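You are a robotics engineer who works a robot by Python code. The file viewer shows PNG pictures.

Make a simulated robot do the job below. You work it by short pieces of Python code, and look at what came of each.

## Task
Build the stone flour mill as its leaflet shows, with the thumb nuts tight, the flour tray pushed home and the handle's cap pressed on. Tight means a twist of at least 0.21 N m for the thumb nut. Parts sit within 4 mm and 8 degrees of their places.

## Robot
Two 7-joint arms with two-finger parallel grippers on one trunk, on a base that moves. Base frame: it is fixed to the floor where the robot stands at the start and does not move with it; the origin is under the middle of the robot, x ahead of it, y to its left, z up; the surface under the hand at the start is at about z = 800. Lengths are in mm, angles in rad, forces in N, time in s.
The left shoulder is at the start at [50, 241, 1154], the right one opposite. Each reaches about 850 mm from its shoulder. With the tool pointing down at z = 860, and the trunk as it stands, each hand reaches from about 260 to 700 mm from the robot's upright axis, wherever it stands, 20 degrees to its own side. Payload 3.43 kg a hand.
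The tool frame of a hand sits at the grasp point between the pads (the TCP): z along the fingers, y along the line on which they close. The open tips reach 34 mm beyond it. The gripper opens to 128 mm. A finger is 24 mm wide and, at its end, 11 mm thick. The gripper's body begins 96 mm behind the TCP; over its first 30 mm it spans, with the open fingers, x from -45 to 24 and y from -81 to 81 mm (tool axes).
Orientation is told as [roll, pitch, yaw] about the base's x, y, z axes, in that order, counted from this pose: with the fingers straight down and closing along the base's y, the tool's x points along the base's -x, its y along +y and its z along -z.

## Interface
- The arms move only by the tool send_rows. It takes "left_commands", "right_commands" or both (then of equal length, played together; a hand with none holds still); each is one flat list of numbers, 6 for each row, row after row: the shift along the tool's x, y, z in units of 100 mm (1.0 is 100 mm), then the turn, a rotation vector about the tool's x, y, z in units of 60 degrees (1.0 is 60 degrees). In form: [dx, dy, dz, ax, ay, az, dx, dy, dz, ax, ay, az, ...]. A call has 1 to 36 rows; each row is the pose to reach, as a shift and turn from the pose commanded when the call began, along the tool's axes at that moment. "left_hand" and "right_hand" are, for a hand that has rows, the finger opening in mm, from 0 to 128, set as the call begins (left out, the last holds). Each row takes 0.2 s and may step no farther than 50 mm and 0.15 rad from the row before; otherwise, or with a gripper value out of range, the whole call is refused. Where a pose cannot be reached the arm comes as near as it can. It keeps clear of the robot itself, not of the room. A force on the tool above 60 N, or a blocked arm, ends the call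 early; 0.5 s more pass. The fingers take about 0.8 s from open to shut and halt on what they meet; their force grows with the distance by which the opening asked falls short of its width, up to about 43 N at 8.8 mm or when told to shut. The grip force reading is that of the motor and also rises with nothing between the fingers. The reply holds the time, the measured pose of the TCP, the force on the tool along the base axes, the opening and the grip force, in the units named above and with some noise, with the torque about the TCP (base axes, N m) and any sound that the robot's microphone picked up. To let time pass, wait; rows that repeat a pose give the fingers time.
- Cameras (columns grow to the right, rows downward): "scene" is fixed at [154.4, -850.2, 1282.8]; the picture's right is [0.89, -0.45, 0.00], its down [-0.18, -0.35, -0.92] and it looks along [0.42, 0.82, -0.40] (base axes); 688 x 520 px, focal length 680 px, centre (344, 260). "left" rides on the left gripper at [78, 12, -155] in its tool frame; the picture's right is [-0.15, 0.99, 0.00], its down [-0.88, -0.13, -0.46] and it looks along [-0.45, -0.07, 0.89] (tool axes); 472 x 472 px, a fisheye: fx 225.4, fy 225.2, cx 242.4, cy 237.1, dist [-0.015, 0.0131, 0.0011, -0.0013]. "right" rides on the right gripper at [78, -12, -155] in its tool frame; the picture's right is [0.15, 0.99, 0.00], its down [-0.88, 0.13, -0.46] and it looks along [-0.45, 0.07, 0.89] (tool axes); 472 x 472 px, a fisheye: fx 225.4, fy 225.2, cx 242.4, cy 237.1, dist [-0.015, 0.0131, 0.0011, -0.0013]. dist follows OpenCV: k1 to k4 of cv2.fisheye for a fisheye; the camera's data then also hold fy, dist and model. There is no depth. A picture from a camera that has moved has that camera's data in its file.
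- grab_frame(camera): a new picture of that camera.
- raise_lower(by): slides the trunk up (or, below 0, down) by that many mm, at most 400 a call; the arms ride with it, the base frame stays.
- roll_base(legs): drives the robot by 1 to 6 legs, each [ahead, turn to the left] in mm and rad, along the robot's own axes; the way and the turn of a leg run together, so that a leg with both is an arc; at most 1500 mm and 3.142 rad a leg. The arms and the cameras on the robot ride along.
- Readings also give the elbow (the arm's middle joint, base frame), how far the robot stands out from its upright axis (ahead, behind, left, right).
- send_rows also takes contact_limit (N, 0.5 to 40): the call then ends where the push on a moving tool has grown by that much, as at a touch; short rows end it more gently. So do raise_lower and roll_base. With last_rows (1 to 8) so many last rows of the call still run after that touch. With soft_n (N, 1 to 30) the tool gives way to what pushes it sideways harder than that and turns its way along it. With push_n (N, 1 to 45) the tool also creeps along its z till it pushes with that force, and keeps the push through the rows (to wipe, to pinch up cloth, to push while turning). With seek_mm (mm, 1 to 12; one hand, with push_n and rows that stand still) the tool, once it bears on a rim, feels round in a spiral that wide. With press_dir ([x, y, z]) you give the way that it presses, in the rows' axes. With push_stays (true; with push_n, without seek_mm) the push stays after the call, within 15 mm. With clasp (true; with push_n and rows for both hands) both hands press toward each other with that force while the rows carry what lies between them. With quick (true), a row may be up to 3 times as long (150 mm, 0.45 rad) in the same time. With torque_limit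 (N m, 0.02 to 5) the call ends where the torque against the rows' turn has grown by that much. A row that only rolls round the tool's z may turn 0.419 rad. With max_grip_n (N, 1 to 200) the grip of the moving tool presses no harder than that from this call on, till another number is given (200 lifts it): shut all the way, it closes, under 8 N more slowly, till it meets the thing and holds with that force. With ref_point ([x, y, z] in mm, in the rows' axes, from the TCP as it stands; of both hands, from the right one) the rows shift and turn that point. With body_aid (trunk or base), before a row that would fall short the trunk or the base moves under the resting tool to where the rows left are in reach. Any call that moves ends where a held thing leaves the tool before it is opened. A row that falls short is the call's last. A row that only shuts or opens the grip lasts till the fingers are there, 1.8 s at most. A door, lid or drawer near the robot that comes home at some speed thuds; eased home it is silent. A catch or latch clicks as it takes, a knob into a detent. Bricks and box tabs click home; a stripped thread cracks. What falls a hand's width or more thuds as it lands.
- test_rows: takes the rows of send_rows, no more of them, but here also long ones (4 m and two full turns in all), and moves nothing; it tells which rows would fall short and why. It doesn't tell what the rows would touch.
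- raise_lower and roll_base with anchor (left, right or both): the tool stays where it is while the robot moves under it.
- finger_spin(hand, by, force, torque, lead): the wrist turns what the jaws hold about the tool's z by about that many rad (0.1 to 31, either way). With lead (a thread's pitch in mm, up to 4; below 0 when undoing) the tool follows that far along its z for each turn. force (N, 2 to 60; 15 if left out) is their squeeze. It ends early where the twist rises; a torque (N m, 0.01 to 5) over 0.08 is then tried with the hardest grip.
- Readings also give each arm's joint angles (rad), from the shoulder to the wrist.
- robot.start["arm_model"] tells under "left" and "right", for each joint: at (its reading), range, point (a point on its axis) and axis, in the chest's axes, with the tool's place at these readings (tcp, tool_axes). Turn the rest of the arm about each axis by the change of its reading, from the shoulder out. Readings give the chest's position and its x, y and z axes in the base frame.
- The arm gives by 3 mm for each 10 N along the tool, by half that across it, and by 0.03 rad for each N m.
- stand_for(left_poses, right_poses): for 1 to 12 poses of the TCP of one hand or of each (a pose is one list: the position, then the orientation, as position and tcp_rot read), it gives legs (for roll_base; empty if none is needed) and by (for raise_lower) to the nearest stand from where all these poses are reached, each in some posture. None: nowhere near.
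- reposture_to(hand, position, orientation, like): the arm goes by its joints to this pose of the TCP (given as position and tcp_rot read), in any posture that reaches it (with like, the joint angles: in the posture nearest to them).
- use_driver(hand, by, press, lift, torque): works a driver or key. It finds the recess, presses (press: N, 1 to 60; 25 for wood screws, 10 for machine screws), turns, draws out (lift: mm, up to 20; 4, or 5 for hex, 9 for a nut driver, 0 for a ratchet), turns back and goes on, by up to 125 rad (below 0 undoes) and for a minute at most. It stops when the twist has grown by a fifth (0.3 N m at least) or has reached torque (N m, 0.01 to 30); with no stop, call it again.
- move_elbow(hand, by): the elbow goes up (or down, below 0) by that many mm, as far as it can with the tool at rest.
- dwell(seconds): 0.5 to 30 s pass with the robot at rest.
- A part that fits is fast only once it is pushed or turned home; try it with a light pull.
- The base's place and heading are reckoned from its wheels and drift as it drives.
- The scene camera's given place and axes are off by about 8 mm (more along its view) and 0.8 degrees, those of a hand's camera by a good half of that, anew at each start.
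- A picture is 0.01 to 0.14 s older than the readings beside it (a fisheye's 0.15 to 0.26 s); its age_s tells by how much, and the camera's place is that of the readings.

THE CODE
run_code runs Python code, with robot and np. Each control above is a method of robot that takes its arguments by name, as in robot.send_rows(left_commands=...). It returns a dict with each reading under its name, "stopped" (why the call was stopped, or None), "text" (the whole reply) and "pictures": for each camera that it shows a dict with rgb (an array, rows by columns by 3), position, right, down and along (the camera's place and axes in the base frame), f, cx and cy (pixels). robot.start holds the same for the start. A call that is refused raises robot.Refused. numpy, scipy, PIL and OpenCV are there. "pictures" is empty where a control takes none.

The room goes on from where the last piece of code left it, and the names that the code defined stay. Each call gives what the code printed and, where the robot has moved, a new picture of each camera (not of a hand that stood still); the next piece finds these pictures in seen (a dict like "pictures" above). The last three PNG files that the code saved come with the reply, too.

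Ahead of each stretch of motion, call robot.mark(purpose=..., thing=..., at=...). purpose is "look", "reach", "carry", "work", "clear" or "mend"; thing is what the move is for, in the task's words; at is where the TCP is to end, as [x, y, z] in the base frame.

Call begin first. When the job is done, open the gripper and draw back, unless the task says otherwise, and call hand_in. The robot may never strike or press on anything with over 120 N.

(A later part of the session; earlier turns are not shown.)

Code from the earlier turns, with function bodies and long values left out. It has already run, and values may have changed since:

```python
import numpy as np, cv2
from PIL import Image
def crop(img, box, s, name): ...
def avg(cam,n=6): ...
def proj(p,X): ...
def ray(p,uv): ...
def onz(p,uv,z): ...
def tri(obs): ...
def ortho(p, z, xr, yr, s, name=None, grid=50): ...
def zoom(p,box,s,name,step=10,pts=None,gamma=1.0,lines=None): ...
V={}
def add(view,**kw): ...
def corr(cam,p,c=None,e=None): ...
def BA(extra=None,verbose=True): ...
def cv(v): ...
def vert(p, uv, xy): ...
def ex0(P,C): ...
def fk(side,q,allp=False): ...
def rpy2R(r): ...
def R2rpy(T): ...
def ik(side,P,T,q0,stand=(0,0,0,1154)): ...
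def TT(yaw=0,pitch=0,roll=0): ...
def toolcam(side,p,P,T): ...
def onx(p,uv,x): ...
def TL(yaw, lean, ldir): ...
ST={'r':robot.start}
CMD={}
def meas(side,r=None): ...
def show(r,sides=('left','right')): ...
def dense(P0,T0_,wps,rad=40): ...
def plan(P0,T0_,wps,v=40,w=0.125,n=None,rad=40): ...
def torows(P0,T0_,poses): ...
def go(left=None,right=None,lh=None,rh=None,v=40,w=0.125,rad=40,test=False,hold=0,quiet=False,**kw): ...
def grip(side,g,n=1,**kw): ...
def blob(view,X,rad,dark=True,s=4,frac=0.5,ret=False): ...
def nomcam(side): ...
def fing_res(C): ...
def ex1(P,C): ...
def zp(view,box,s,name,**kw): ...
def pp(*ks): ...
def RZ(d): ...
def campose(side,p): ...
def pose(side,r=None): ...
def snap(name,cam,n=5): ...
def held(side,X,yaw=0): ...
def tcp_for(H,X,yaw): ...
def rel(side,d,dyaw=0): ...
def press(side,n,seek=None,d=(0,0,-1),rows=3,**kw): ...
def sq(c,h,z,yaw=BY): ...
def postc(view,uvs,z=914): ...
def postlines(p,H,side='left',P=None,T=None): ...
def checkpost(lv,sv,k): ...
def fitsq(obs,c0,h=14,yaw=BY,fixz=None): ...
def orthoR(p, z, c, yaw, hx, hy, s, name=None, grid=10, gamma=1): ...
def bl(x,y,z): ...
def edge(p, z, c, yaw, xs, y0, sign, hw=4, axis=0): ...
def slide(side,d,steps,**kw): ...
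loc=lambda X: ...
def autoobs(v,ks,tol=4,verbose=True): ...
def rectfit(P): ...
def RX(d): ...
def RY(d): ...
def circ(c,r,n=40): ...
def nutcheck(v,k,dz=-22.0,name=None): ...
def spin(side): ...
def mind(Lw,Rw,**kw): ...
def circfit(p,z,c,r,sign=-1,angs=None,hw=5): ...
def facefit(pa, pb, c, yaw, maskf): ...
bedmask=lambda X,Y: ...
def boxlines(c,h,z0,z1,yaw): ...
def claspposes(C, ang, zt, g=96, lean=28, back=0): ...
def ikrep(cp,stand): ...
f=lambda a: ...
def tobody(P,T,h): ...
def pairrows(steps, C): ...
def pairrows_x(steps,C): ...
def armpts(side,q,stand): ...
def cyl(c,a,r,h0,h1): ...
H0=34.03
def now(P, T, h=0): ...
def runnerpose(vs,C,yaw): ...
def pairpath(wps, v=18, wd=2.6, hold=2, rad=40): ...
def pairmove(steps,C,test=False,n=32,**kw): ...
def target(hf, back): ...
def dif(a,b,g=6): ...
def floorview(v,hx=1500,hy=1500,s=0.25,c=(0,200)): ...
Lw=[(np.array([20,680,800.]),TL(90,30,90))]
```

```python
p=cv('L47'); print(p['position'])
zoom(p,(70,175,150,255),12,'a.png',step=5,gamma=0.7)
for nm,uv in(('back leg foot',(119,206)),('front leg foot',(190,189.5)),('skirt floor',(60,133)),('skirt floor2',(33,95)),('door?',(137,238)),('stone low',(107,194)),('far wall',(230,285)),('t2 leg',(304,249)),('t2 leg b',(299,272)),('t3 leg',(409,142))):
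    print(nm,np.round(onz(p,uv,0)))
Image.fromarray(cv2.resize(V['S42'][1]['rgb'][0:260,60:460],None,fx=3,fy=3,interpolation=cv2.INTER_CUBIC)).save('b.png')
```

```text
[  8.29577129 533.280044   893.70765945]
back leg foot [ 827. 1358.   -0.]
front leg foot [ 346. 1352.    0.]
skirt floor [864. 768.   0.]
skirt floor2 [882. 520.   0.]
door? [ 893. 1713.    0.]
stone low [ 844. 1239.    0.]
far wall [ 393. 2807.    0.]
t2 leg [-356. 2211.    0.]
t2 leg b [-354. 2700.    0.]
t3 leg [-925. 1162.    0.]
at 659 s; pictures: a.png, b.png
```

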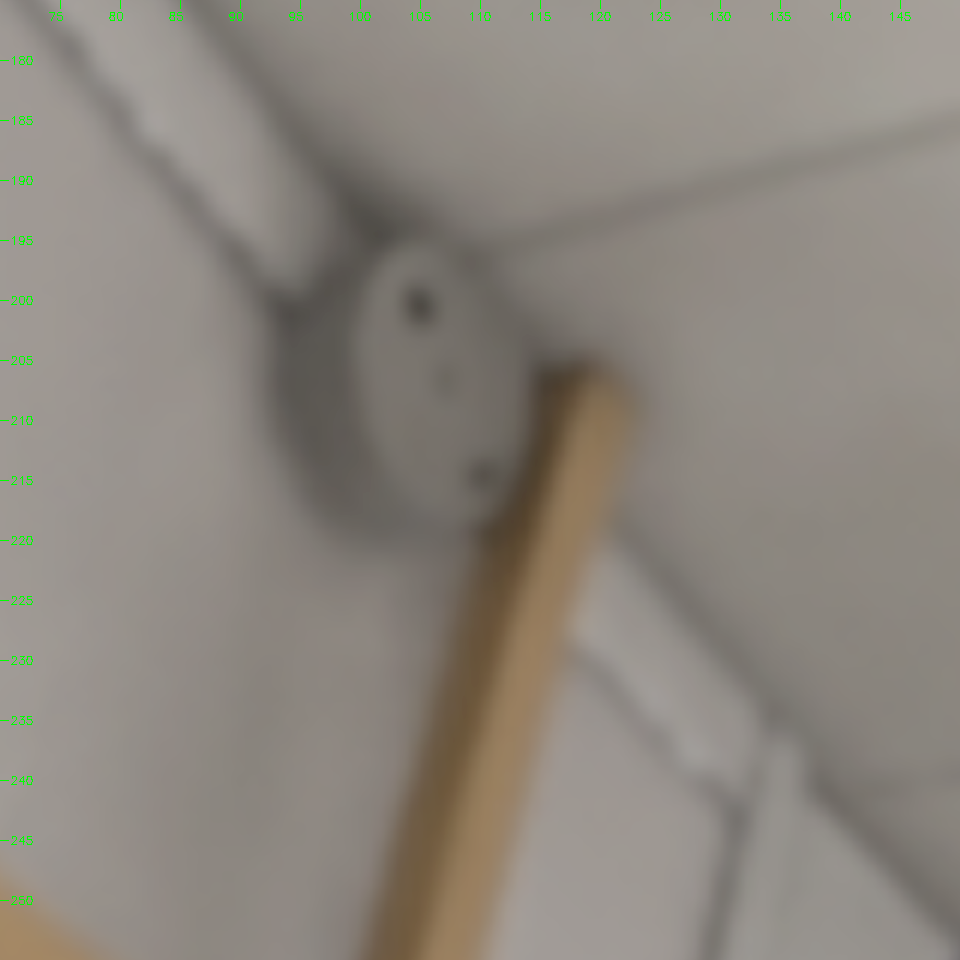

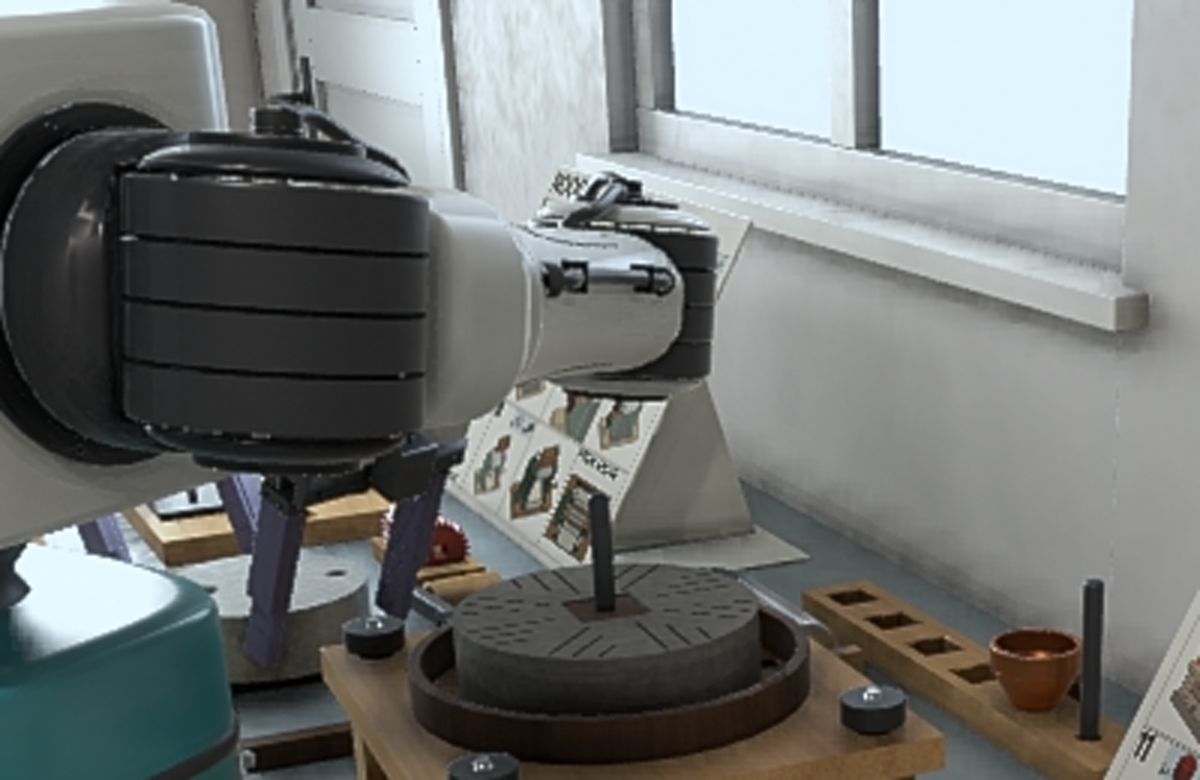

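```python
p=cv('L46'); B0=np.array([118.5,-0.3,0]); Rb=RZ(H0)
def onbody(p,uv,yl):
    o=Rb.T@(p['position']-B0); d=Rb.T@ray(p,uv); return np.round(o+d*(yl-o[1])/d[1])
for nm,uv,yl in(('knee disc',(205,107),175),('knee front',(186,116),175),('wheel hub',(256,116),225),('wheel front',(238,134),215),('hip disc',(246,-4),184),('thigh plate end',(216,64),184)):
    print(nm,[onbody(p,uv,y) for y in(yl-30,yl,yl+20)])
f=lambda P,T:[float(x) for x in list(P)+list(R2rpy(T))]
for lean,ld in((25,0),(25,-20)):
    T=TL(90,lean,ld); P=np.array([850,1268,125.])
    print(robot.stand_for(right_poses=[f(P,T)])['text'])
    for stand in((500,1721,0),(520,1700,0),(480,1680,20),(480,1660,30),(520,1640,45)):
        best=None
        for q0 in([0.5,0.6,-1.0,0.9,-1.4,0.3,0],[0.3,0.5,0,0.9,0,0.2,1.5],[0.3,0.5,0,0.9,0,-0.2,-1.5],[0.6,0.8,-1.4,0.9,1.4,0.3,0]):
            res=ik('right',P,T,np.array(q0),stand=(stand[0],stand[1],np.radians(stand[2]),830))
            print('  ',stand,round(res[1],1),np.round(res[0],2),np.round(res[2]))
```

```text
knee disc [array([104., 145., 325.]), array([112., 175., 392.]), array([118., 195., 436.])]
knee front [array([165., 145., 369.]), array([167., 175., 431.]), array([169., 195., 472.])]
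wheel hub [array([-66., 195.,  11.]), array([-35., 225., 130.]), array([-14., 245., 210.])]
wheel front [array([ 37., 185., -70.]), array([ 55., 215.,  54.]), array([ 67., 235., 137.])]
hip disc [array([-66., 154., 657.]), array([-39., 184., 690.]), array([-21., 204., 713.])]
thigh plate end [array([ 33., 154., 501.]), array([ 49., 184., 551.]), array([ 60., 204., 584.])]
legs: None
by: None
   (500, 1721, 0) 0.0 [ 0.37  0.8  -1.53  0.86 -0.58 -0.07  0.55] [ 633. 1271.  616.]
   (500, 1721, 0) 0.0 [ 0.    0.64 -0.55  0.86 -2.08  0.28  1.31] [ 567. 1304.  575.]
   (500, 1721, 0) 0.0 [-0.07  0.48 -0.14  0.86  0.94 -0.43 -2.1 ] [ 552. 1339.  553.]
   (500, 1721, 0) 0.0 [ 0.26  0.79 -1.29  0.86  0.5  -0.06 -0.69] [ 616. 1273.  608.]
   (520, 1700, 0) 0.0 [ 0.32  0.83 -1.5   0.98 -0.44 -0.16  0.39] [ 641. 1243.  618.]
   (520, 1700, 0) 0.0 [ 0.32  0.83 -1.51  0.98 -0.44 -0.16  0.39] [ 641. 1243.  618.]
   (520, 1700, 0) 0.0 [-0.12  0.59 -0.39  0.98  0.82 -0.32 -1.71] [ 556. 1294.  567.]
   (520, 1700, 0) 0.0 [ 0.12  0.79 -1.1   0.98  0.26 -0.15 -0.58] [ 607. 1250.  603.]
   (480, 1680, 20) 0.0 [-0.24  0.87 -0.85  1.04 -0.7  -0.18  0.58] [ 653. 1244.  622.]
   (480, 1680, 20) 0.0 [-0.24  0.88 -0.86  1.04 -0.71 -0.18  0.59] [ 654. 1244.  623.]
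   (480, 1680, 20) 0.0 [-0.42  0.66 -0.27  1.04  0.61 -0.16 -1.19] [ 594. 1267.  596.]
   (480, 1680, 20) 0.0 [-0.38  0.74 -0.44  1.04  0.18 -0.12 -0.61] [ 612. 1256.  606.]
   (480, 1660, 30) 0.0 [-0.55  0.76 -0.47  1.08 -0.85 -0.18  0.63] [ 657. 1244.  624.]
   (480, 1660, 30) 0.0 [-0.53  0.79 -0.53  1.08 -0.9  -0.2   0.73] [ 664. 1243.  626.]
   (480, 1660, 30) 0.0 [-0.62  0.54 -0.04  1.08  0.51 -0.12 -1.12] [ 605. 1269.  602.]
   (480, 1660, 30) 0.0 [ 0.2   0.95 -1.97  1.08  2.32  0.62 -1.57] [ 791. 1283.  636.]
   (520, 1640, 45) 0.0 [-0.76  0.69 -0.57  1.07 -1.3  -0.44  1.35] [ 747. 1260.  639.]
   (520, 1640, 45) 0.0 [-0.73  0.71 -0.65  1.07 -1.26 -0.47  1.38] [ 756. 1261.  639.]
   (520, 1640, 45) 0.0 [-0.85  0.3   0.18  1.07  0.42  0.05 -1.06] [ 645. 1291.  620.]
   (520, 1640, 45) 0.0 [-0.18  0.86 -1.79  1.07  2.33  0.85 -1.41] [ 852. 1317.  618.]
legs: None
by: None
   (500, 1721, 0) 0.0 [ 0.4   0.79 -1.58  0.94 -0.06 -0.3   0.03] [ 641. 1275.  615.]
   (500, 1721, 0) 0.0 [ 0.41  0.79 -1.59  0.94 -0.06 -0.3   0.04] [ 642. 1275.  616.]
   (500, 1721, 0) 0.0 [-0.08  0.46 -0.2   0.94  0.39 -0.43 -1.57] [ 546. 1346.  549.]
   (500, 1721, 0) 0.0 [ 0.28  0.77 -1.31  0.94  0.07 -0.3  -0.28] [ 619. 1277.  605.]
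   (520, 1700, 0) 0.0 [ 0.3   0.8  -1.45  1.05 -0.1  -0.39 -0.02] [ 640. 1250.  611.]
   (520, 1700, 0) 0.0 [ 0.29  0.8  -1.44  1.05 -0.1  -0.39 -0.03] [ 639. 1250.  611.]
   (520, 1700, 0) 0.0 [-0.17  0.42 -0.16  1.05  0.28 -0.45 -1.49] [ 541. 1335.  547.]
   (520, 1700, 0) 0.0 [ 0.23  0.79 -1.3   1.05 -0.06 -0.38 -0.16] [ 627. 1252.  606.]
   (480, 1680, 20) 0.0 [-0.1   0.9  -1.1   1.11 -0.32 -0.42  0.34] [ 679. 1248.  624.]
   (480, 1680, 20) 0.0 [-0.12  0.9  -1.06  1.11 -0.32 -0.42  0.3 ] [ 675. 1248.  623.]
   (480, 1680, 20) 0.0 [-0.43  0.39  0.12  1.11  0.25 -0.39 -1.33] [ 556. 1322.  562.]
   (480, 1680, 20) 0.0 [-0.13  0.89 -1.03  1.11 -0.31 -0.41  0.27] [ 672. 1248.  622.]
   (480, 1660, 30) 0.0 [-0.36  0.88 -0.88  1.15 -0.47 -0.47  0.52] [ 705. 1247.  630.]
   (480, 1660, 30) 0.0 [-0.37  0.88 -0.86  1.15 -0.47 -0.46  0.51] [ 704. 1246.  630.]
   (480, 1660, 30) 0.0 [-0.57  0.29  0.28  1.15  0.22 -0.34 -1.27] [ 567. 1322.  572.]
   (480, 1660, 30) 0.0 [-0.21  0.94 -1.17  1.15 -0.48 -0.52  0.74] [ 735. 1252.  635.]
   (520, 1640, 45) 0.0 [-0.8   0.6  -0.38  1.16 -0.82 -0.45  0.68] [ 722. 1263.  635.]
   (520, 1640, 45) 0.0 [-0.73  0.7  -0.6   1.16 -0.79 -0.54  0.86] [ 755. 1263.  637.]
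   (520, 1640, 45) 0.0 [-0.77  0.08  0.47  1.16  0.22 -0.18 -1.24] [ 607. 1337.  597.]
   (520, 1640, 45) 0.0 [-0.25  0.88 -1.56  1.16 -0.58 -0.79  1.35] [ 850. 1308.  625.]
at 659 s; pictures: scene
```

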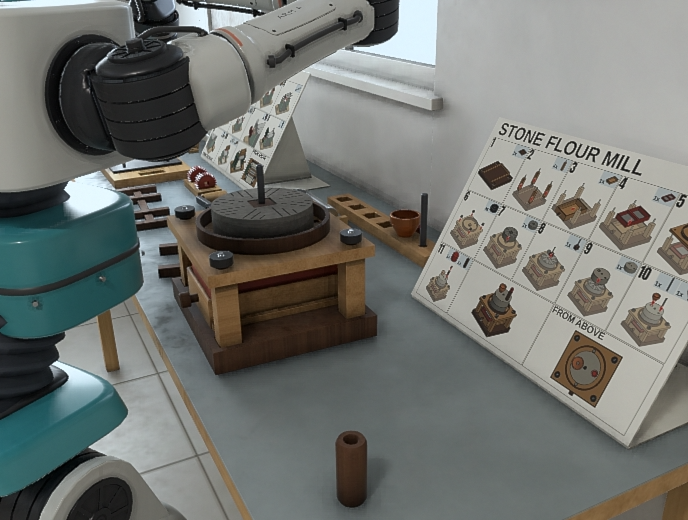

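```python
for loc,lean,ld in(([300,-440,125],25,0),([330,-450,125],25,0),([250,-400,125],25,-20),([200,-400,100],0,0),([350,-470,115],30,-10)):
    P=B0+Rb@np.array(loc,float); T=Rb@TL(90,lean,ld)
    print(loc,lean,ld,robot.stand_for(right_poses=[f(P,T)])['text'].replace('\n',' '))
p=cv('L47')
# the apron: lower edge along the table's front
for uv in((0,187),(60,250),(120,288)):
    d=ray(p,uv); print([np.round(p['position']+d*(x-p['position'][0])/d[0]) for x in(320,340)])
for uv in((0,222),(100,300),(0,245),(90,314)):
    d=ray(p,uv); print(np.round(p['position']+d*(300-p['position'][0])/d[0]))
p=cv('L46')
for uv in((47,160),(34,160),(19,160)):
    d=ray(p,uv); print([np.round(p['position']+d*(x-p['position'][0])/d[0]) for x in(300,320,340)])
ps=cv('S0'); print('table corner',onz(ps,(62,160.5),800))
zoom(ps,(40,130,200,390),4,'a.png')
```

```text
[300, -440, 125] 25 0 legs: [] by: -300.0
[330, -450, 125] 25 0 legs: None by: None
[250, -400, 125] 25 -20 legs: [] by: -300.0
[200, -400, 100] 0 0 legs: [] by: -300.0
[350, -470, 115] 30 -10 legs: None by: None
[array([320., 592., 727.]), array([340., 596., 717.])]
[array([320., 735., 738.]), array([340., 747., 728.])]
[array([320., 917., 730.]), array([340., 941., 720.])]
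[300. 613. 773.]
[300. 838. 786.]
[300. 627. 797.]
[300. 817. 818.]
[array([300., 358., 746.]), array([320., 350., 730.]), array([340., 342., 713.])]
[array([300., 360., 772.]), array([320., 352., 757.]), array([340., 345., 742.])]
[array([300., 362., 798.]), array([320., 354., 786.]), array([340., 346., 773.])]
table corner [ 293.26131911 1144.08792225  800.        ]
at 659 s; pictures: scene, a.png
```

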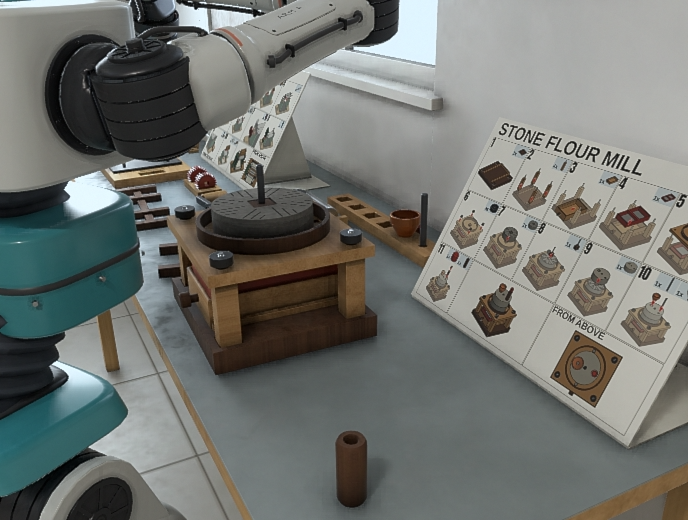

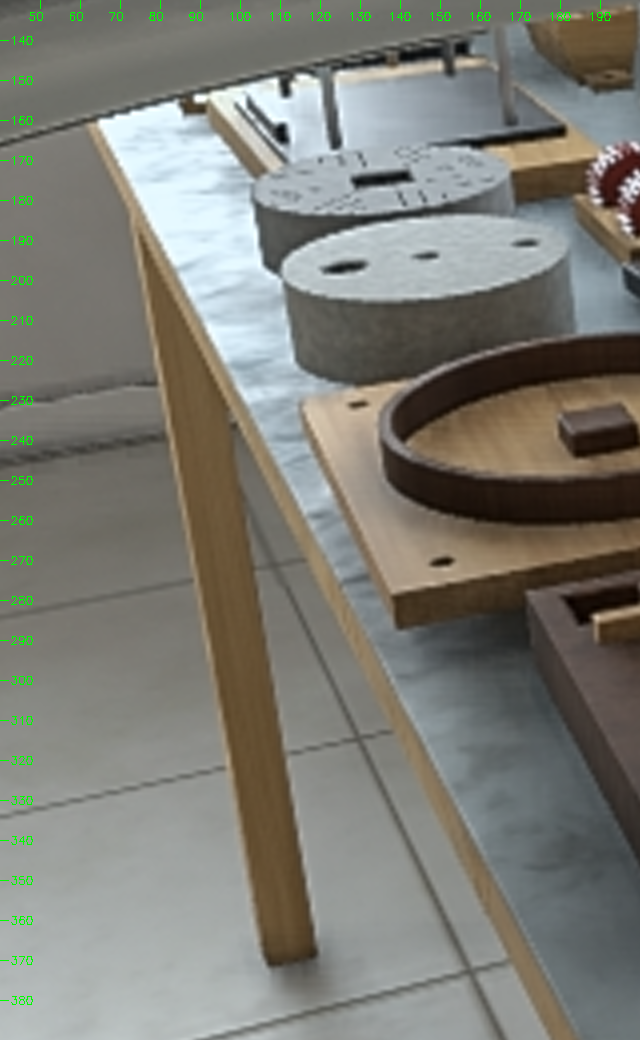

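```python
def body(r=None):
    r=r or ST['r']; return np.array(r['chest position'],float)*[1,1,0],np.array(r['chest axes']).T
def L2W(P,T,r=None):
    B,Rb=body(r); h=np.degrees(np.arctan2(Rb[1,0],Rb[0,0])); return B+RZ(h)@np.array(P,float),RZ(h)@T
Lw=[L2W([240,290,960],TL(90,24,-90))]
go(left=Lw,test=True)
robot.mark(purpose='mend',thing='runner stone',at=[550,1820,1055])
r=go(left=Lw,hold=0)
print(r['left_elbow'],r['stands out'])
r=robot.roll_base(legs=[[-300,0.977],[1500,0],[300,0],[330,-1.571]]); show(r); print(r['robot x, y, heading'],r['chest position'],r['chest axes'],r['left_elbow'],r['right_elbow'],r['stands out'])
for s in('left','right'): CMD[s]=pose(s)
snap('R42','right',9); snap('L48','left',9); snap('S46','scene')
zoom(cv('L48'),(0,0,472,350),2.6,'a.png',step=20); zoom(cv('R42'),(0,0,472,350),2.6,'b.png',step=20)
```

```text
11 rows; every row is in reach
left err [-0.7 -1.  -0.5] [ 0.2   0.   -0.28]
t 661.5 stopped: None
left [153.8, 373.5, 959.5] rpy [-1.000e-01  2.380e+01  1.237e+02] F [0.8, 0.3, -0.1] M [-0.03, -0.02, 0.01] gap 95.9 grip 0.1 q [ 1.48  1.85 -1.43  2.47 -1.17  1.35 -0.99]
  > left joints allow a turn about the tool's z of: [1.92, -4.014]
  > stops so far: 1
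[-198.6, 443.9, 1166.6] [421.0, 280.0, 608.0, 369.0]
t 676.9 stopped: None
left [396.9, 2059.5, 958.6] rpy [-0.2 23.9 90.6] F [-0.3, 0.1, -0.1] M [0.0, -0.03, 0.0] gap 95.9 grip 0.1 q [ 1.48  1.85 -1.43  2.47 -1.17  1.35 -0.99]
right [520.8, 1831.3, 1057.4] rpy [   0.3   23.9 -126.3] F [0.4, -0.1, 0.8] M [-0.01, 0.0, 0.03] gap 96.2 grip 0.0 q [ 1.81  0.3  -1.4   2.04 -1.58  1.41  0.87]
  > stops so far: 1
  > cut short: leg 4
[161.4, 1763.9, 0.017] [164.1, 1766.8, 1160.6] [[0.9998, 0.0176, 0.0005], [-0.0176, 0.9998, 0.0001], [-0.0005, -0.0001, 1.0]] [137.0, 2310.0, 1166.5] [514.7, 1461.8, 1234.9] [420.0, 280.0, 608.0, 369.0]
at 677 s; pictures: scene, right, left, a.png, b.png
```

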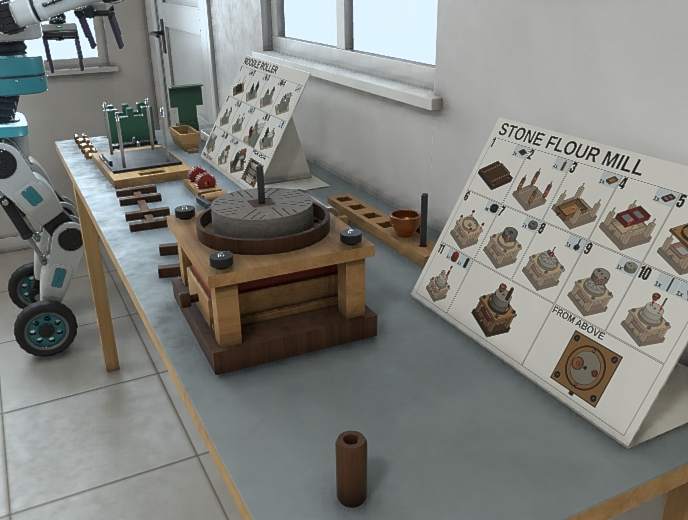

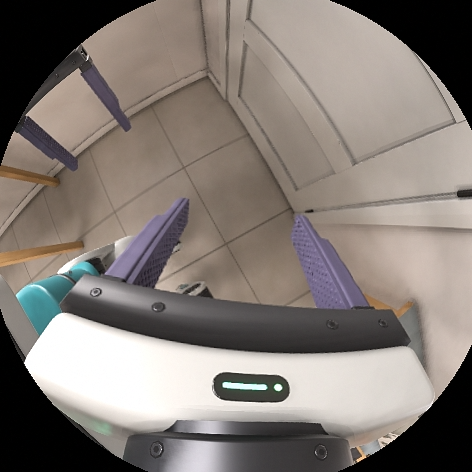

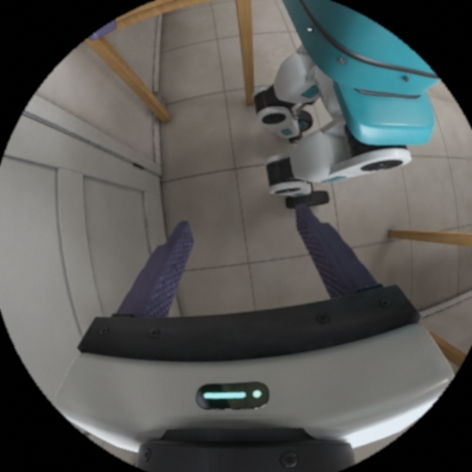

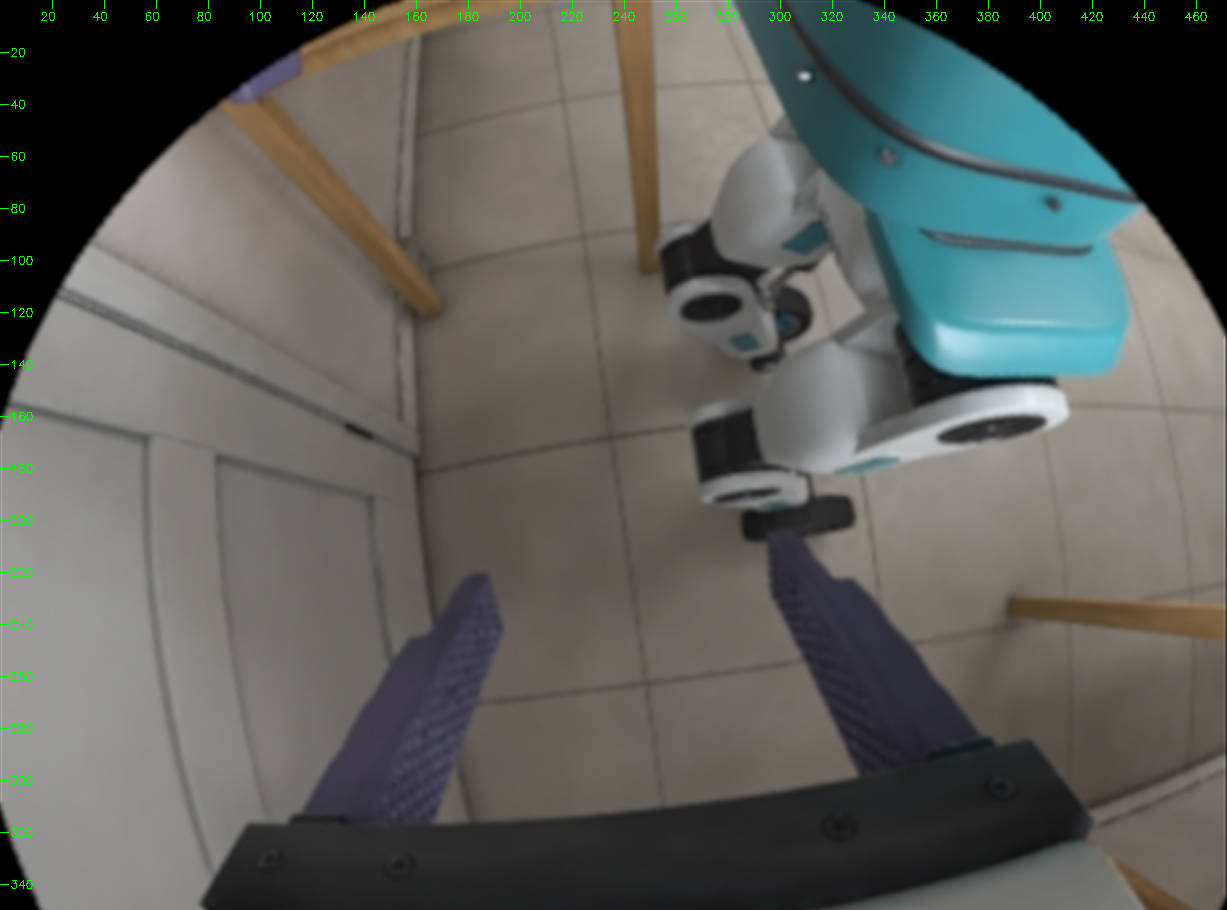

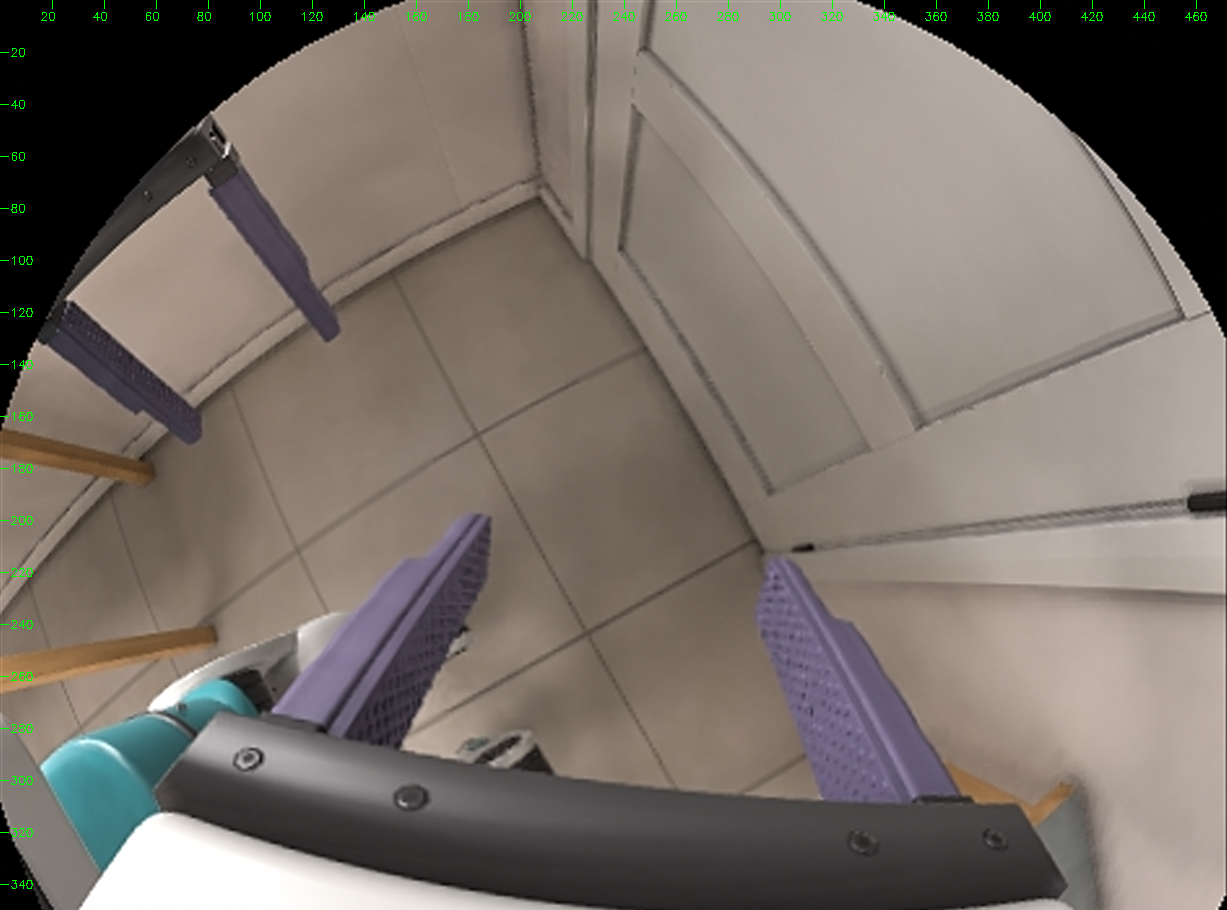

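```python
def fv(v,z=0,c=(500,1500),h=600,s=0.6,g=100,gamma=0.8):
    p=cv(v); im=orthoR(p,z,c,0,h,h,s,grid=0,gamma=gamma)
    for x in range(c[0]-h+g,c[0]+h,g):
        for y in range(c[1]-h+g,c[1]+h,g):
            u,w=int((h-(y-c[1]))*s),int((h-(x-c[0]))*s); cv2.drawMarker(im,(u,w),(0,255,0),0,4)
            if x%200==0 and y%200==0: cv2.putText(im,f"{x},{y}",(u+3,w-3),0,0.33,(0,255,0),1)
    return im
Image.fromarray(np.hstack([fv('L47'),fv('L48')])).save('a.png')
zoom(cv('L48'),(130,75,190,135),14,'b.png',step=5,gamma=0.7)
ps=cv('S46'); zoom(ps,(0,60,240,380),3,'c.png',step=20)
print('table corner',onz(ps,(55.5,140.5),800),'leg',onz(ps,(106.5,371),0),onz(ps,(119,369.5),0))
print('wheel',[np.round(onz(ps,(45,327),z)) for z in(90,100,110)])
```

```text
table corner [ 302.75913955 1412.65573473  800.        ] leg [ 327.61963864 1347.95174944    0.        ] [ 368.00065074 1337.27770313    0.        ]
wheel [array([ 166., 1608.,   90.]), array([ 166., 1587.,  100.]), array([ 166., 1566.,  110.])]
at 677 s; pictures: a.png, b.png, c.png
```

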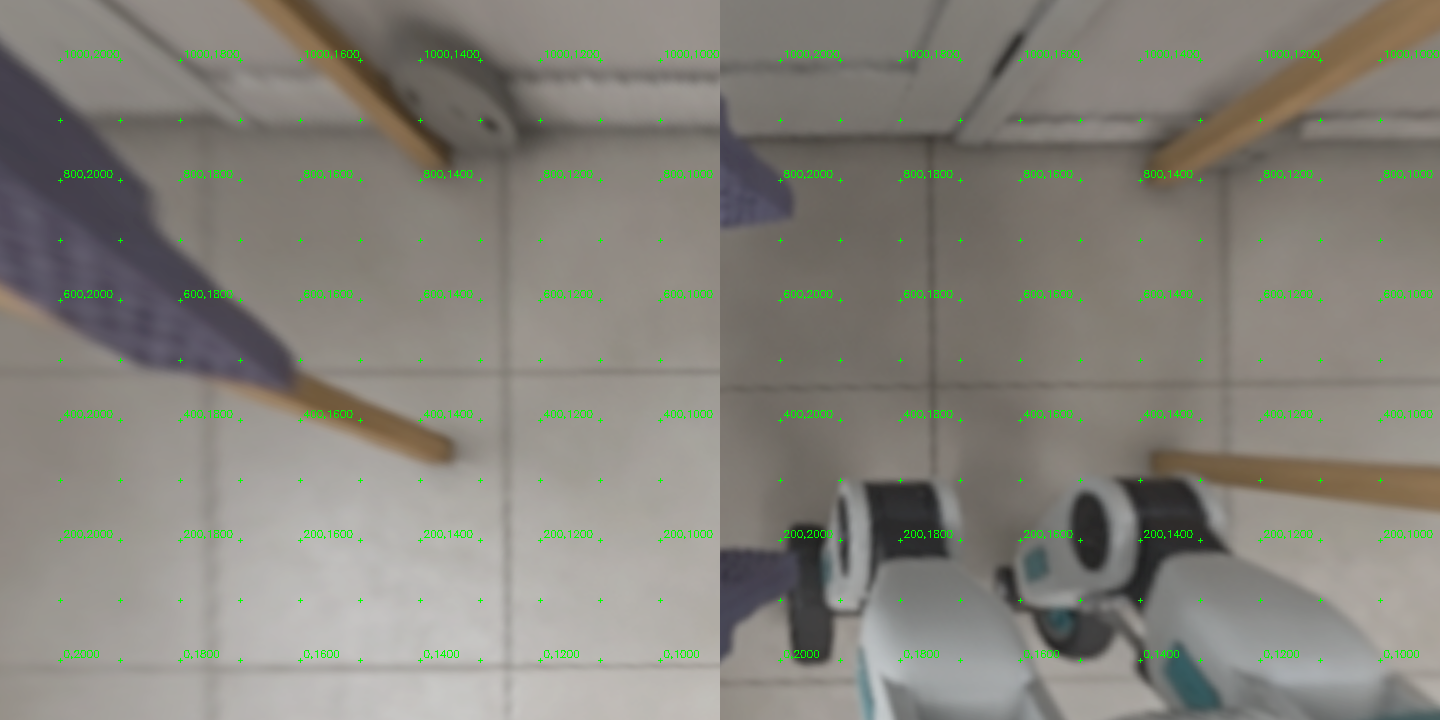

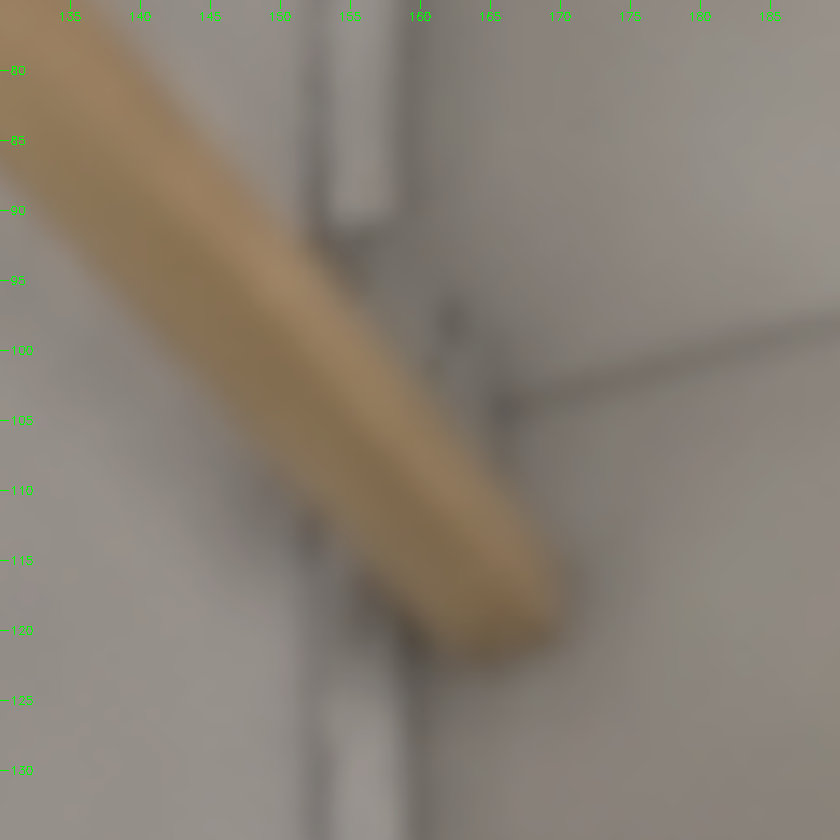

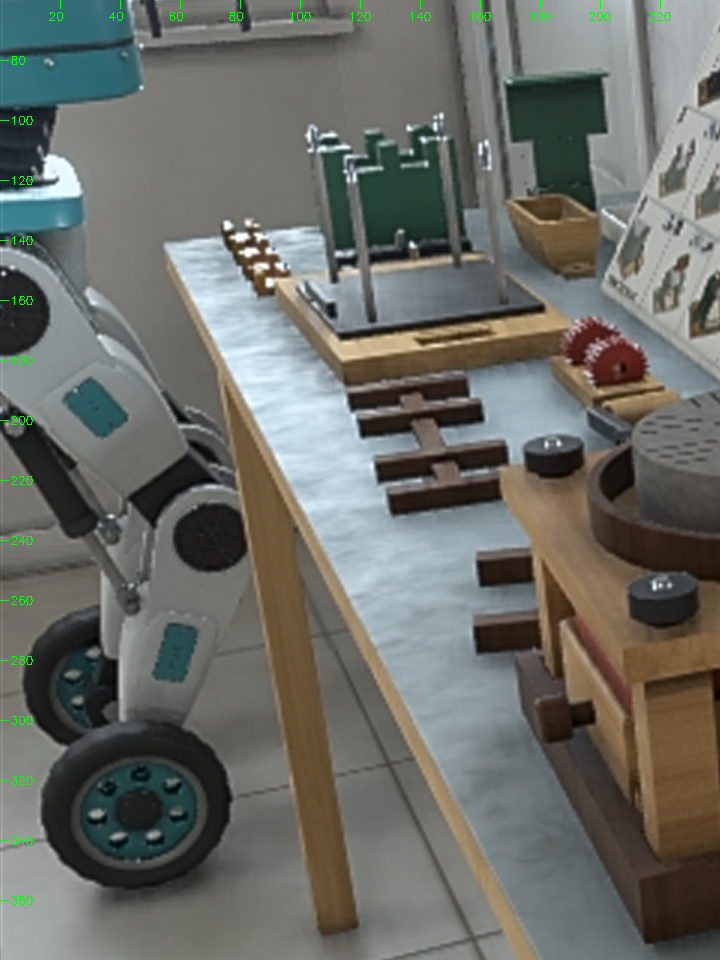

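```python
p=cv('L47'); c=onz(p,(107.2,206.6),70); print('face centre',c,[np.round(onz(p,(107.2,206.6),z)) for z in(65,75)])
def disc(c,yaw,tilt=0,th=44,n=50):
    # c: centre of the visible face, whose outward normal has heading yaw, tipped up by tilt
    nrm=RZ(yaw)@RY(-tilt)@[1,0,0]; u=RZ(yaw)@[0,1,0]; w=np.cross(nrm,u); t=np.linspace(0,2*np.pi,n)
    A=np.array(c)+70*(np.outer(np.cos(t),u)+np.outer(np.sin(t),w)); return [A,A-nrm*th]
ims=[]
for yaw in(180,170,160):
    L=[proj(p,a) for a in disc(c,yaw)]+[proj(p,np.array([[x,y,z] for y in(1000,1200,1400,1600)])) for x,z in((882,0),(882,80),(900,80))]
    ims.append(zoom(p,(85,185,130,235),11,None,step=5,gamma=0.7,lines=L))
Image.fromarray(np.hstack(ims)).save('a.png')
for uv in((84,178),(76,170)):
    d=ray(p,uv); print([np.round(p['position']+d*(x-p['position'][0])/d[0]) for x in(882,900)])
```

```text
face centre [ 840.91454546 1274.29162833   70.        ] [array([ 846., 1279.,   65.]), array([ 836., 1270.,   75.])]
[array([ 882., 1058.,   31.]), array([ 900., 1068.,   13.])]
[array([882., 985.,  42.]), array([900., 994.,  25.])]
at 677 s; pictures: a.png
```

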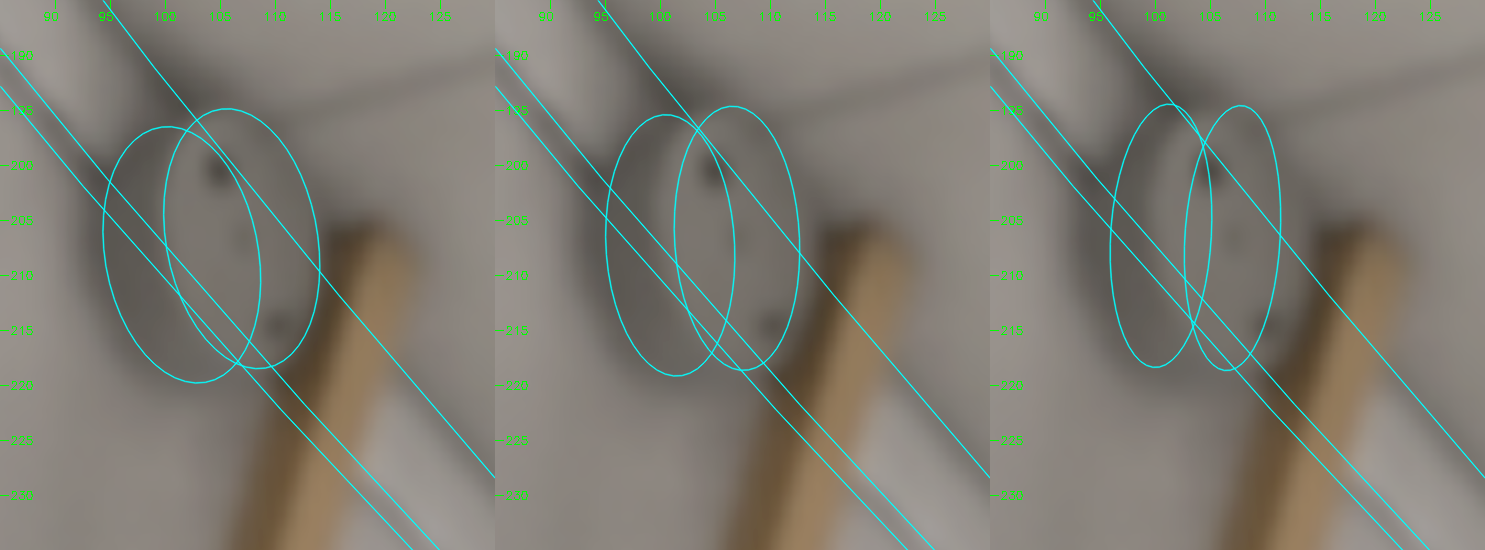

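```python
ENV={'top':([302,-500,772],[900,1413,800]),'apron':([340,-460,710],[860,1375,772]),'legF':([322,1332,0],[378,1388,772]),'legB':([822,1335,0],[876,1388,772]),
     'wall':([897,-2000,0],[2000,3000,2500]),'skirt':([882,-2000,0],[900,3000,80]),'stuff':([330,900,800],[880,1385,1000]),'floor':([-3000,-3000,-100],[3000,3000,0])}
OFF=np.array([0.,0,0])   # true = odometry + OFF
def dbox(X,b):
    lo,hi=np.array(b[0],float),np.array(b[1],float); d=np.maximum(lo-X,X-hi)
    return np.linalg.norm(np.maximum(d,0),axis=-1)+np.minimum(d.max(-1),0)
def seg(a,b,r,n=8): return [(a+(b-a)*t,r) for t in np.linspace(0,1,n)]
def handsph(P,T,g=96,side='right'):
    S={}
    S['hand']=seg(P-T[:,2]*237,P-T[:,2]*150,48,4)
    S['body']=[(P+T@[x,y,z],14) for x in(-31,10) for y in(-69,-35,0,35,69) for z in(-110,-135)]
    S['cam']=[(P+T@[85,-12 if side=='right' else 12,-165],28),(P+T@[55,0,-180],25)]
    S['fing']=[(P+T@[x,sg*(g/2+t/2),z],t/2) for sg in(-1,1) for x in(-6,6) for z,t in((28,11),(14,11),(0,11),(-15,18),(-40,18),(-70,18))]
    return S
def armsph(side,q,stand,g=96):
    Rb=RZ(stand[2]); B=np.array([stand[0],stand[1],stand[3]]); P,T,pts,ax=fk(side,q,True); pts=pts@Rb.T+B; P=Rb@P+B; T=Rb@T
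    S={'sh':[(pts[1],64)],'upper':seg(pts[1],pts[3],47),'elbow':[(pts[3],58)],'fore':seg(pts[3],pts[5],42),'wrist':[(pts[5],55)]}
    S.update(handsph(P,T,g,side)); return S
def legs(zc):
    hip=np.array([-50,zc-475.]); ax=np.array([0,100.]); d=np.linalg.norm(hip-ax); u=(hip-ax)/d; al=(313**2-335**2+d*d)/(2*d)
    return hip,ax+u*al+np.array([u[1],-u[0]])*np.sqrt(313**2-al**2),ax
def bodysph(stand):
    Rb=RZ(stand[2]); B=np.array([stand[0],stand[1],0]); zc=stand[3]; hip,kn,ax=legs(zc); S={}
    v=lambda a,y:np.array([a[0],y,a[1]])
    S['leg']=[s for y in(-125,125) for s in seg(v(hip,y),v(kn,y),66)+seg(v(kn,y),v(ax,y),60)]
    S['wheel']=[(np.array([75*np.cos(a),y,100+75*np.sin(a)]),28) for y in(-195,195) for a in np.arange(0,6.28,.4)]
    S['belly']=[(np.array([x,y,z]),55) for x in(-82,0,82) for y in(-88,0,88) for z in(zc-185,zc-160)]
    S['chest']=[(np.array([x,y,z]),55) for x in(-60,55) for y in(-110,0,110) for z in(zc-45,zc+30,zc+100)]
    S['hip']=[(np.array([x,y,zc-385]),45) for x in(-110,-50,5) for y in(-112,0,112)]
    return {k:[(Rb@c+B,r) for c,r in s] for k,s in S.items()}
def clear(S,skip=(),env=None):
    out=[]
    for k,s in S.items():
        C=np.array([c for c,r in s])+OFF; R=np.array([r for c,r in s])
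        for e,b in (env or ENV).items():
            if (k,e) in skip or (k in('wheel','leg') and e=='floor'): continue
            out.append((float((dbox(C,b)-R).min()),k,e))
    return sorted(out)
def selfclear(A,Bd):
    out=[]
    for k,s in A.items():
        if k=='sh': continue
        s=s[2:] if k=='upper' else s
        C=np.array([c for c,r in s]); R=np.array([r for c,r in s])
        for e,t in Bd.items():
            D=np.array([c for c,r in t]); Q=np.array([r for c,r in t])
            out.append((float((np.linalg.norm(C[:,None]-D[None],axis=-1)-R[:,None]-Q[None]).min()),k,e))
    return sorted(out)
fmt=lambda L,n=3:' '.join(f"{k}/{e}:{d:.0f}" for d,k,e in L[:n])
def ikd(side,P,T,q0,st): return ik(side,P,T,np.array(q0,float),stand=(st[0],st[1],np.radians(st[2]),st[3]))
PG=np.array([826,1268,125.]); TG=TL(90,8,0)
for st_ in((510,1740,0,830),(490,1715,12,830),(475,1680,25,830),(480,1650,38,830)):
    print(st_,'body',fmt(clear(bodysph(st_))))
    for q0 in([0,0.1,0.6,1,-3,0.8,0],[0,0.1,0.6,1,0,-0.8,0],[0,0.1,0.6,1,0,-0.8,-2],[0,0.1,0.6,1,2.8,0.8,1.5],[0,0.1,0.6,1,-2.5,0.8,2.5],[0,0.4,0,1,-2.5,0.6,2],[0,0.4,0,1,0.5,-0.6,-1.5]):
        q,e,el=ikd('right',PG,TG,q0,st_); A=armsph('right',q,st_,104)
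        print('   ',round(e,1),np.round(q,2),np.round(el),fmt(clear(A,skip=[('fing','wall'),('fing','skirt'),('body','wall')]),4),'|',fmt(selfclear(A,bodysph(st_)),1))
```

```text
(510, 1740, 0, 830) body leg/wall:51 leg/skirt:138 wheel/legF:139
    0.0 [ 0.07  0.24  0.5   0.83 -2.83  0.91  0.88] [ 598. 1416.  533.] wrist/legB:18 upper/top:21 hand/legB:21 body/legB:22 | upper/chest:58
    0.0 [ 0.01  0.42  0.08  0.83  0.6  -0.82 -2.04] [ 583. 1372.  548.] upper/top:7 wrist/legB:18 upper/apron:19 hand/legB:21 | upper/chest:69
    0.0 [ 0.09  0.2   0.59  0.83  0.25 -0.92 -2.32] [ 604. 1425.  531.] wrist/legB:18 hand/legB:21 body/legB:22 upper/top:23 | upper/chest:56
    0.0 [0.39 0.01 1.4  0.83 2.83 0.91 0.37] [ 680. 1476.  544.] fore/legB:17 wrist/legB:18 hand/legB:21 body/legB:22 | upper/chest:44
    0.0 [ 0.01  0.44  0.04  0.83 -2.52  0.81  1.13] [ 583. 1367.  550.] upper/top:6 upper/apron:16 wrist/legB:18 hand/legB:21 | upper/chest:70
    0.0 [ 0.02  0.55 -0.22  0.83 -2.35  0.74  1.25] [ 585. 1342.  563.] upper/top:-2 upper/apron:-0 wrist/legB:18 hand/legB:21 | upper/chest:77
    0.0 [ 0.01  0.49 -0.09  0.83  0.71 -0.78 -1.95] [ 583. 1354.  556.] upper/top:2 upper/apron:8 wrist/legB:18 hand/legB:21 | upper/chest:74
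(490, 1715, 12, 830) body leg/wall:50 wheel/legF:116 chest/top:127
    0.0 [-0.07  0.18  0.75  0.96 -2.83  0.93  0.87] [ 597. 1422.  527.] upper/top:17 wrist/legB:18 sh/top:18 hand/legB:21 | upper/chest:54
    0.0 [-0.22  0.48  0.13  0.96  0.71 -0.76 -1.87] [ 580. 1338.  559.] upper/top:-8 upper/apron:-2 wrist/legB:18 sh/top:18 | upper/chest:75
    0.0 [-0.09  0.2   0.71  0.96  0.34 -0.92 -2.25] [ 594. 1416.  528.] upper/top:15 wrist/legB:18 sh/top:18 hand/legB:21 | upper/chest:56
    0.0 [0.39 0.01 1.71 0.96 2.83 0.93 0.24] [ 706. 1490.  542.] fore/legB:12 wrist/legB:18 sh/top:18 hand/legB:21 | upper/chest:44
    0.0 [-0.22  0.48  0.13  0.96 -2.43  0.76  1.27] [ 580. 1339.  559.] upper/top:-8 upper/apron:-2 wrist/legB:18 sh/top:18 | upper/chest:75
    0.0 [-0.22  0.62 -0.14  0.96 -2.29  0.66  1.42] [ 591. 1309.  577.] upper/apron:-20 upper/top:-18 wrist/legB:18 sh/top:18 | upper/chest:82
    0.0 [-0.22  0.54  0.01  0.96  0.78 -0.72 -1.8 ] [ 584. 1325.  567.] upper/top:-13 upper/apron:-10 wrist/legB:18 sh/top:18 | upper/chest:78
(475, 1680, 25, 830) body leg/wall:58 chest/top:87 hip/legF:106
    0.0 [-0.16  0.07  1.04  1.07 -2.83  0.95  0.82] [ 602. 1431.  524.] sh/top:12 upper/top:15 wrist/legB:18 hand/legB:21 | upper/chest:47
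    0.0 [-0.47  0.52  0.14  1.07  0.81 -0.64 -1.66] [ 594. 1297.  582.] upper/top:-26 upper/apron:-25 sh/top:12 upper/stuff:13 | upper/chest:79
    0.0 [-0.26  0.14  0.84  1.07  0.43 -0.9  -2.18] [ 587. 1402.  532.] upper/top:7 sh/top:12 wrist/legB:18 hand/legB:21 | upper/chest:53
    0.0 [0.41 0.06 2.07 1.07 2.83 0.95 0.08] [ 742. 1499.  544.] fore/legB:2 sh/top:12 wrist/legB:18 hand/legB:21 | upper/chest:47
    0.0 [-0.46  0.47  0.22  1.07 -2.37  0.68  1.42] [ 588. 1308.  575.] upper/top:-22 upper/apron:-20 sh/top:12 upper/stuff:17 | upper/chest:76
    0.0 [-0.48  0.63 -0.05  1.07 -2.25  0.55  1.61] [ 610. 1277.  597.] upper/apron:-34 upper/top:-33 upper/stuff:6 sh/top:12 | upper/chest:85
    0.0 [-0.47  0.52  0.13  1.07  0.81 -0.64 -1.65] [ 595. 1296.  583.] upper/top:-26 upper/apron:-26 sh/top:12 upper/stuff:13 | upper/chest:79
(480, 1650, 38, 830) body chest/top:58 leg/wall:61 chest/stuff:86
    0.0 [-0.25 -0.04  1.28  1.13 -2.75  0.94  0.76] [ 615. 1441.  528.] wrist/legB:18 sh/top:19 hand/legB:21 body/legB:22 | upper/chest:40
    0.0 [-0.57  0.91 -0.66  1.13  0.37 -0.15 -0.22] [ 739. 1245.  654.] upper/apron:-66 upper/top:-39 upper/stuff:-6 elbow/apron:-2 | upper/chest:100
    0.0 [-0.43  0.04  0.96  1.13  0.56 -0.84 -2.15] [ 593. 1394.  545.] upper/top:8 wrist/legB:18 sh/top:19 hand/legB:21 | upper/chest:48
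    0.0 [ 0.41  0.18  2.48  1.13  2.83  0.97 -0.14] [ 794. 1503.  546.] fore/legB:-13 wrist/legB:18 sh/top:19 hand/legB:21 | upper/chest:55
    0.0 [-0.69  0.4   0.29  1.13 -2.29  0.54  1.54] [ 615. 1288.  600.] upper/apron:-36 upper/top:-26 upper/stuff:13 wrist/legB:18 | upper/chest:75
    0.0 [-0.72  0.58  0.02  1.13 -2.24  0.4   1.79] [ 648. 1261.  622.] upper/apron:-48 upper/top:-35 upper/stuff:3 wrist/legB:18 | upper/chest:85
    0.0 [-0.7   0.44  0.23  1.13  0.87 -0.51 -1.56] [ 621. 1282.  605.] upper/apron:-38 upper/top:-28 upper/stuff:10 wrist/legB:18 | upper/chest:77
at 677 s; pictures: none, as the robot has not moved
```

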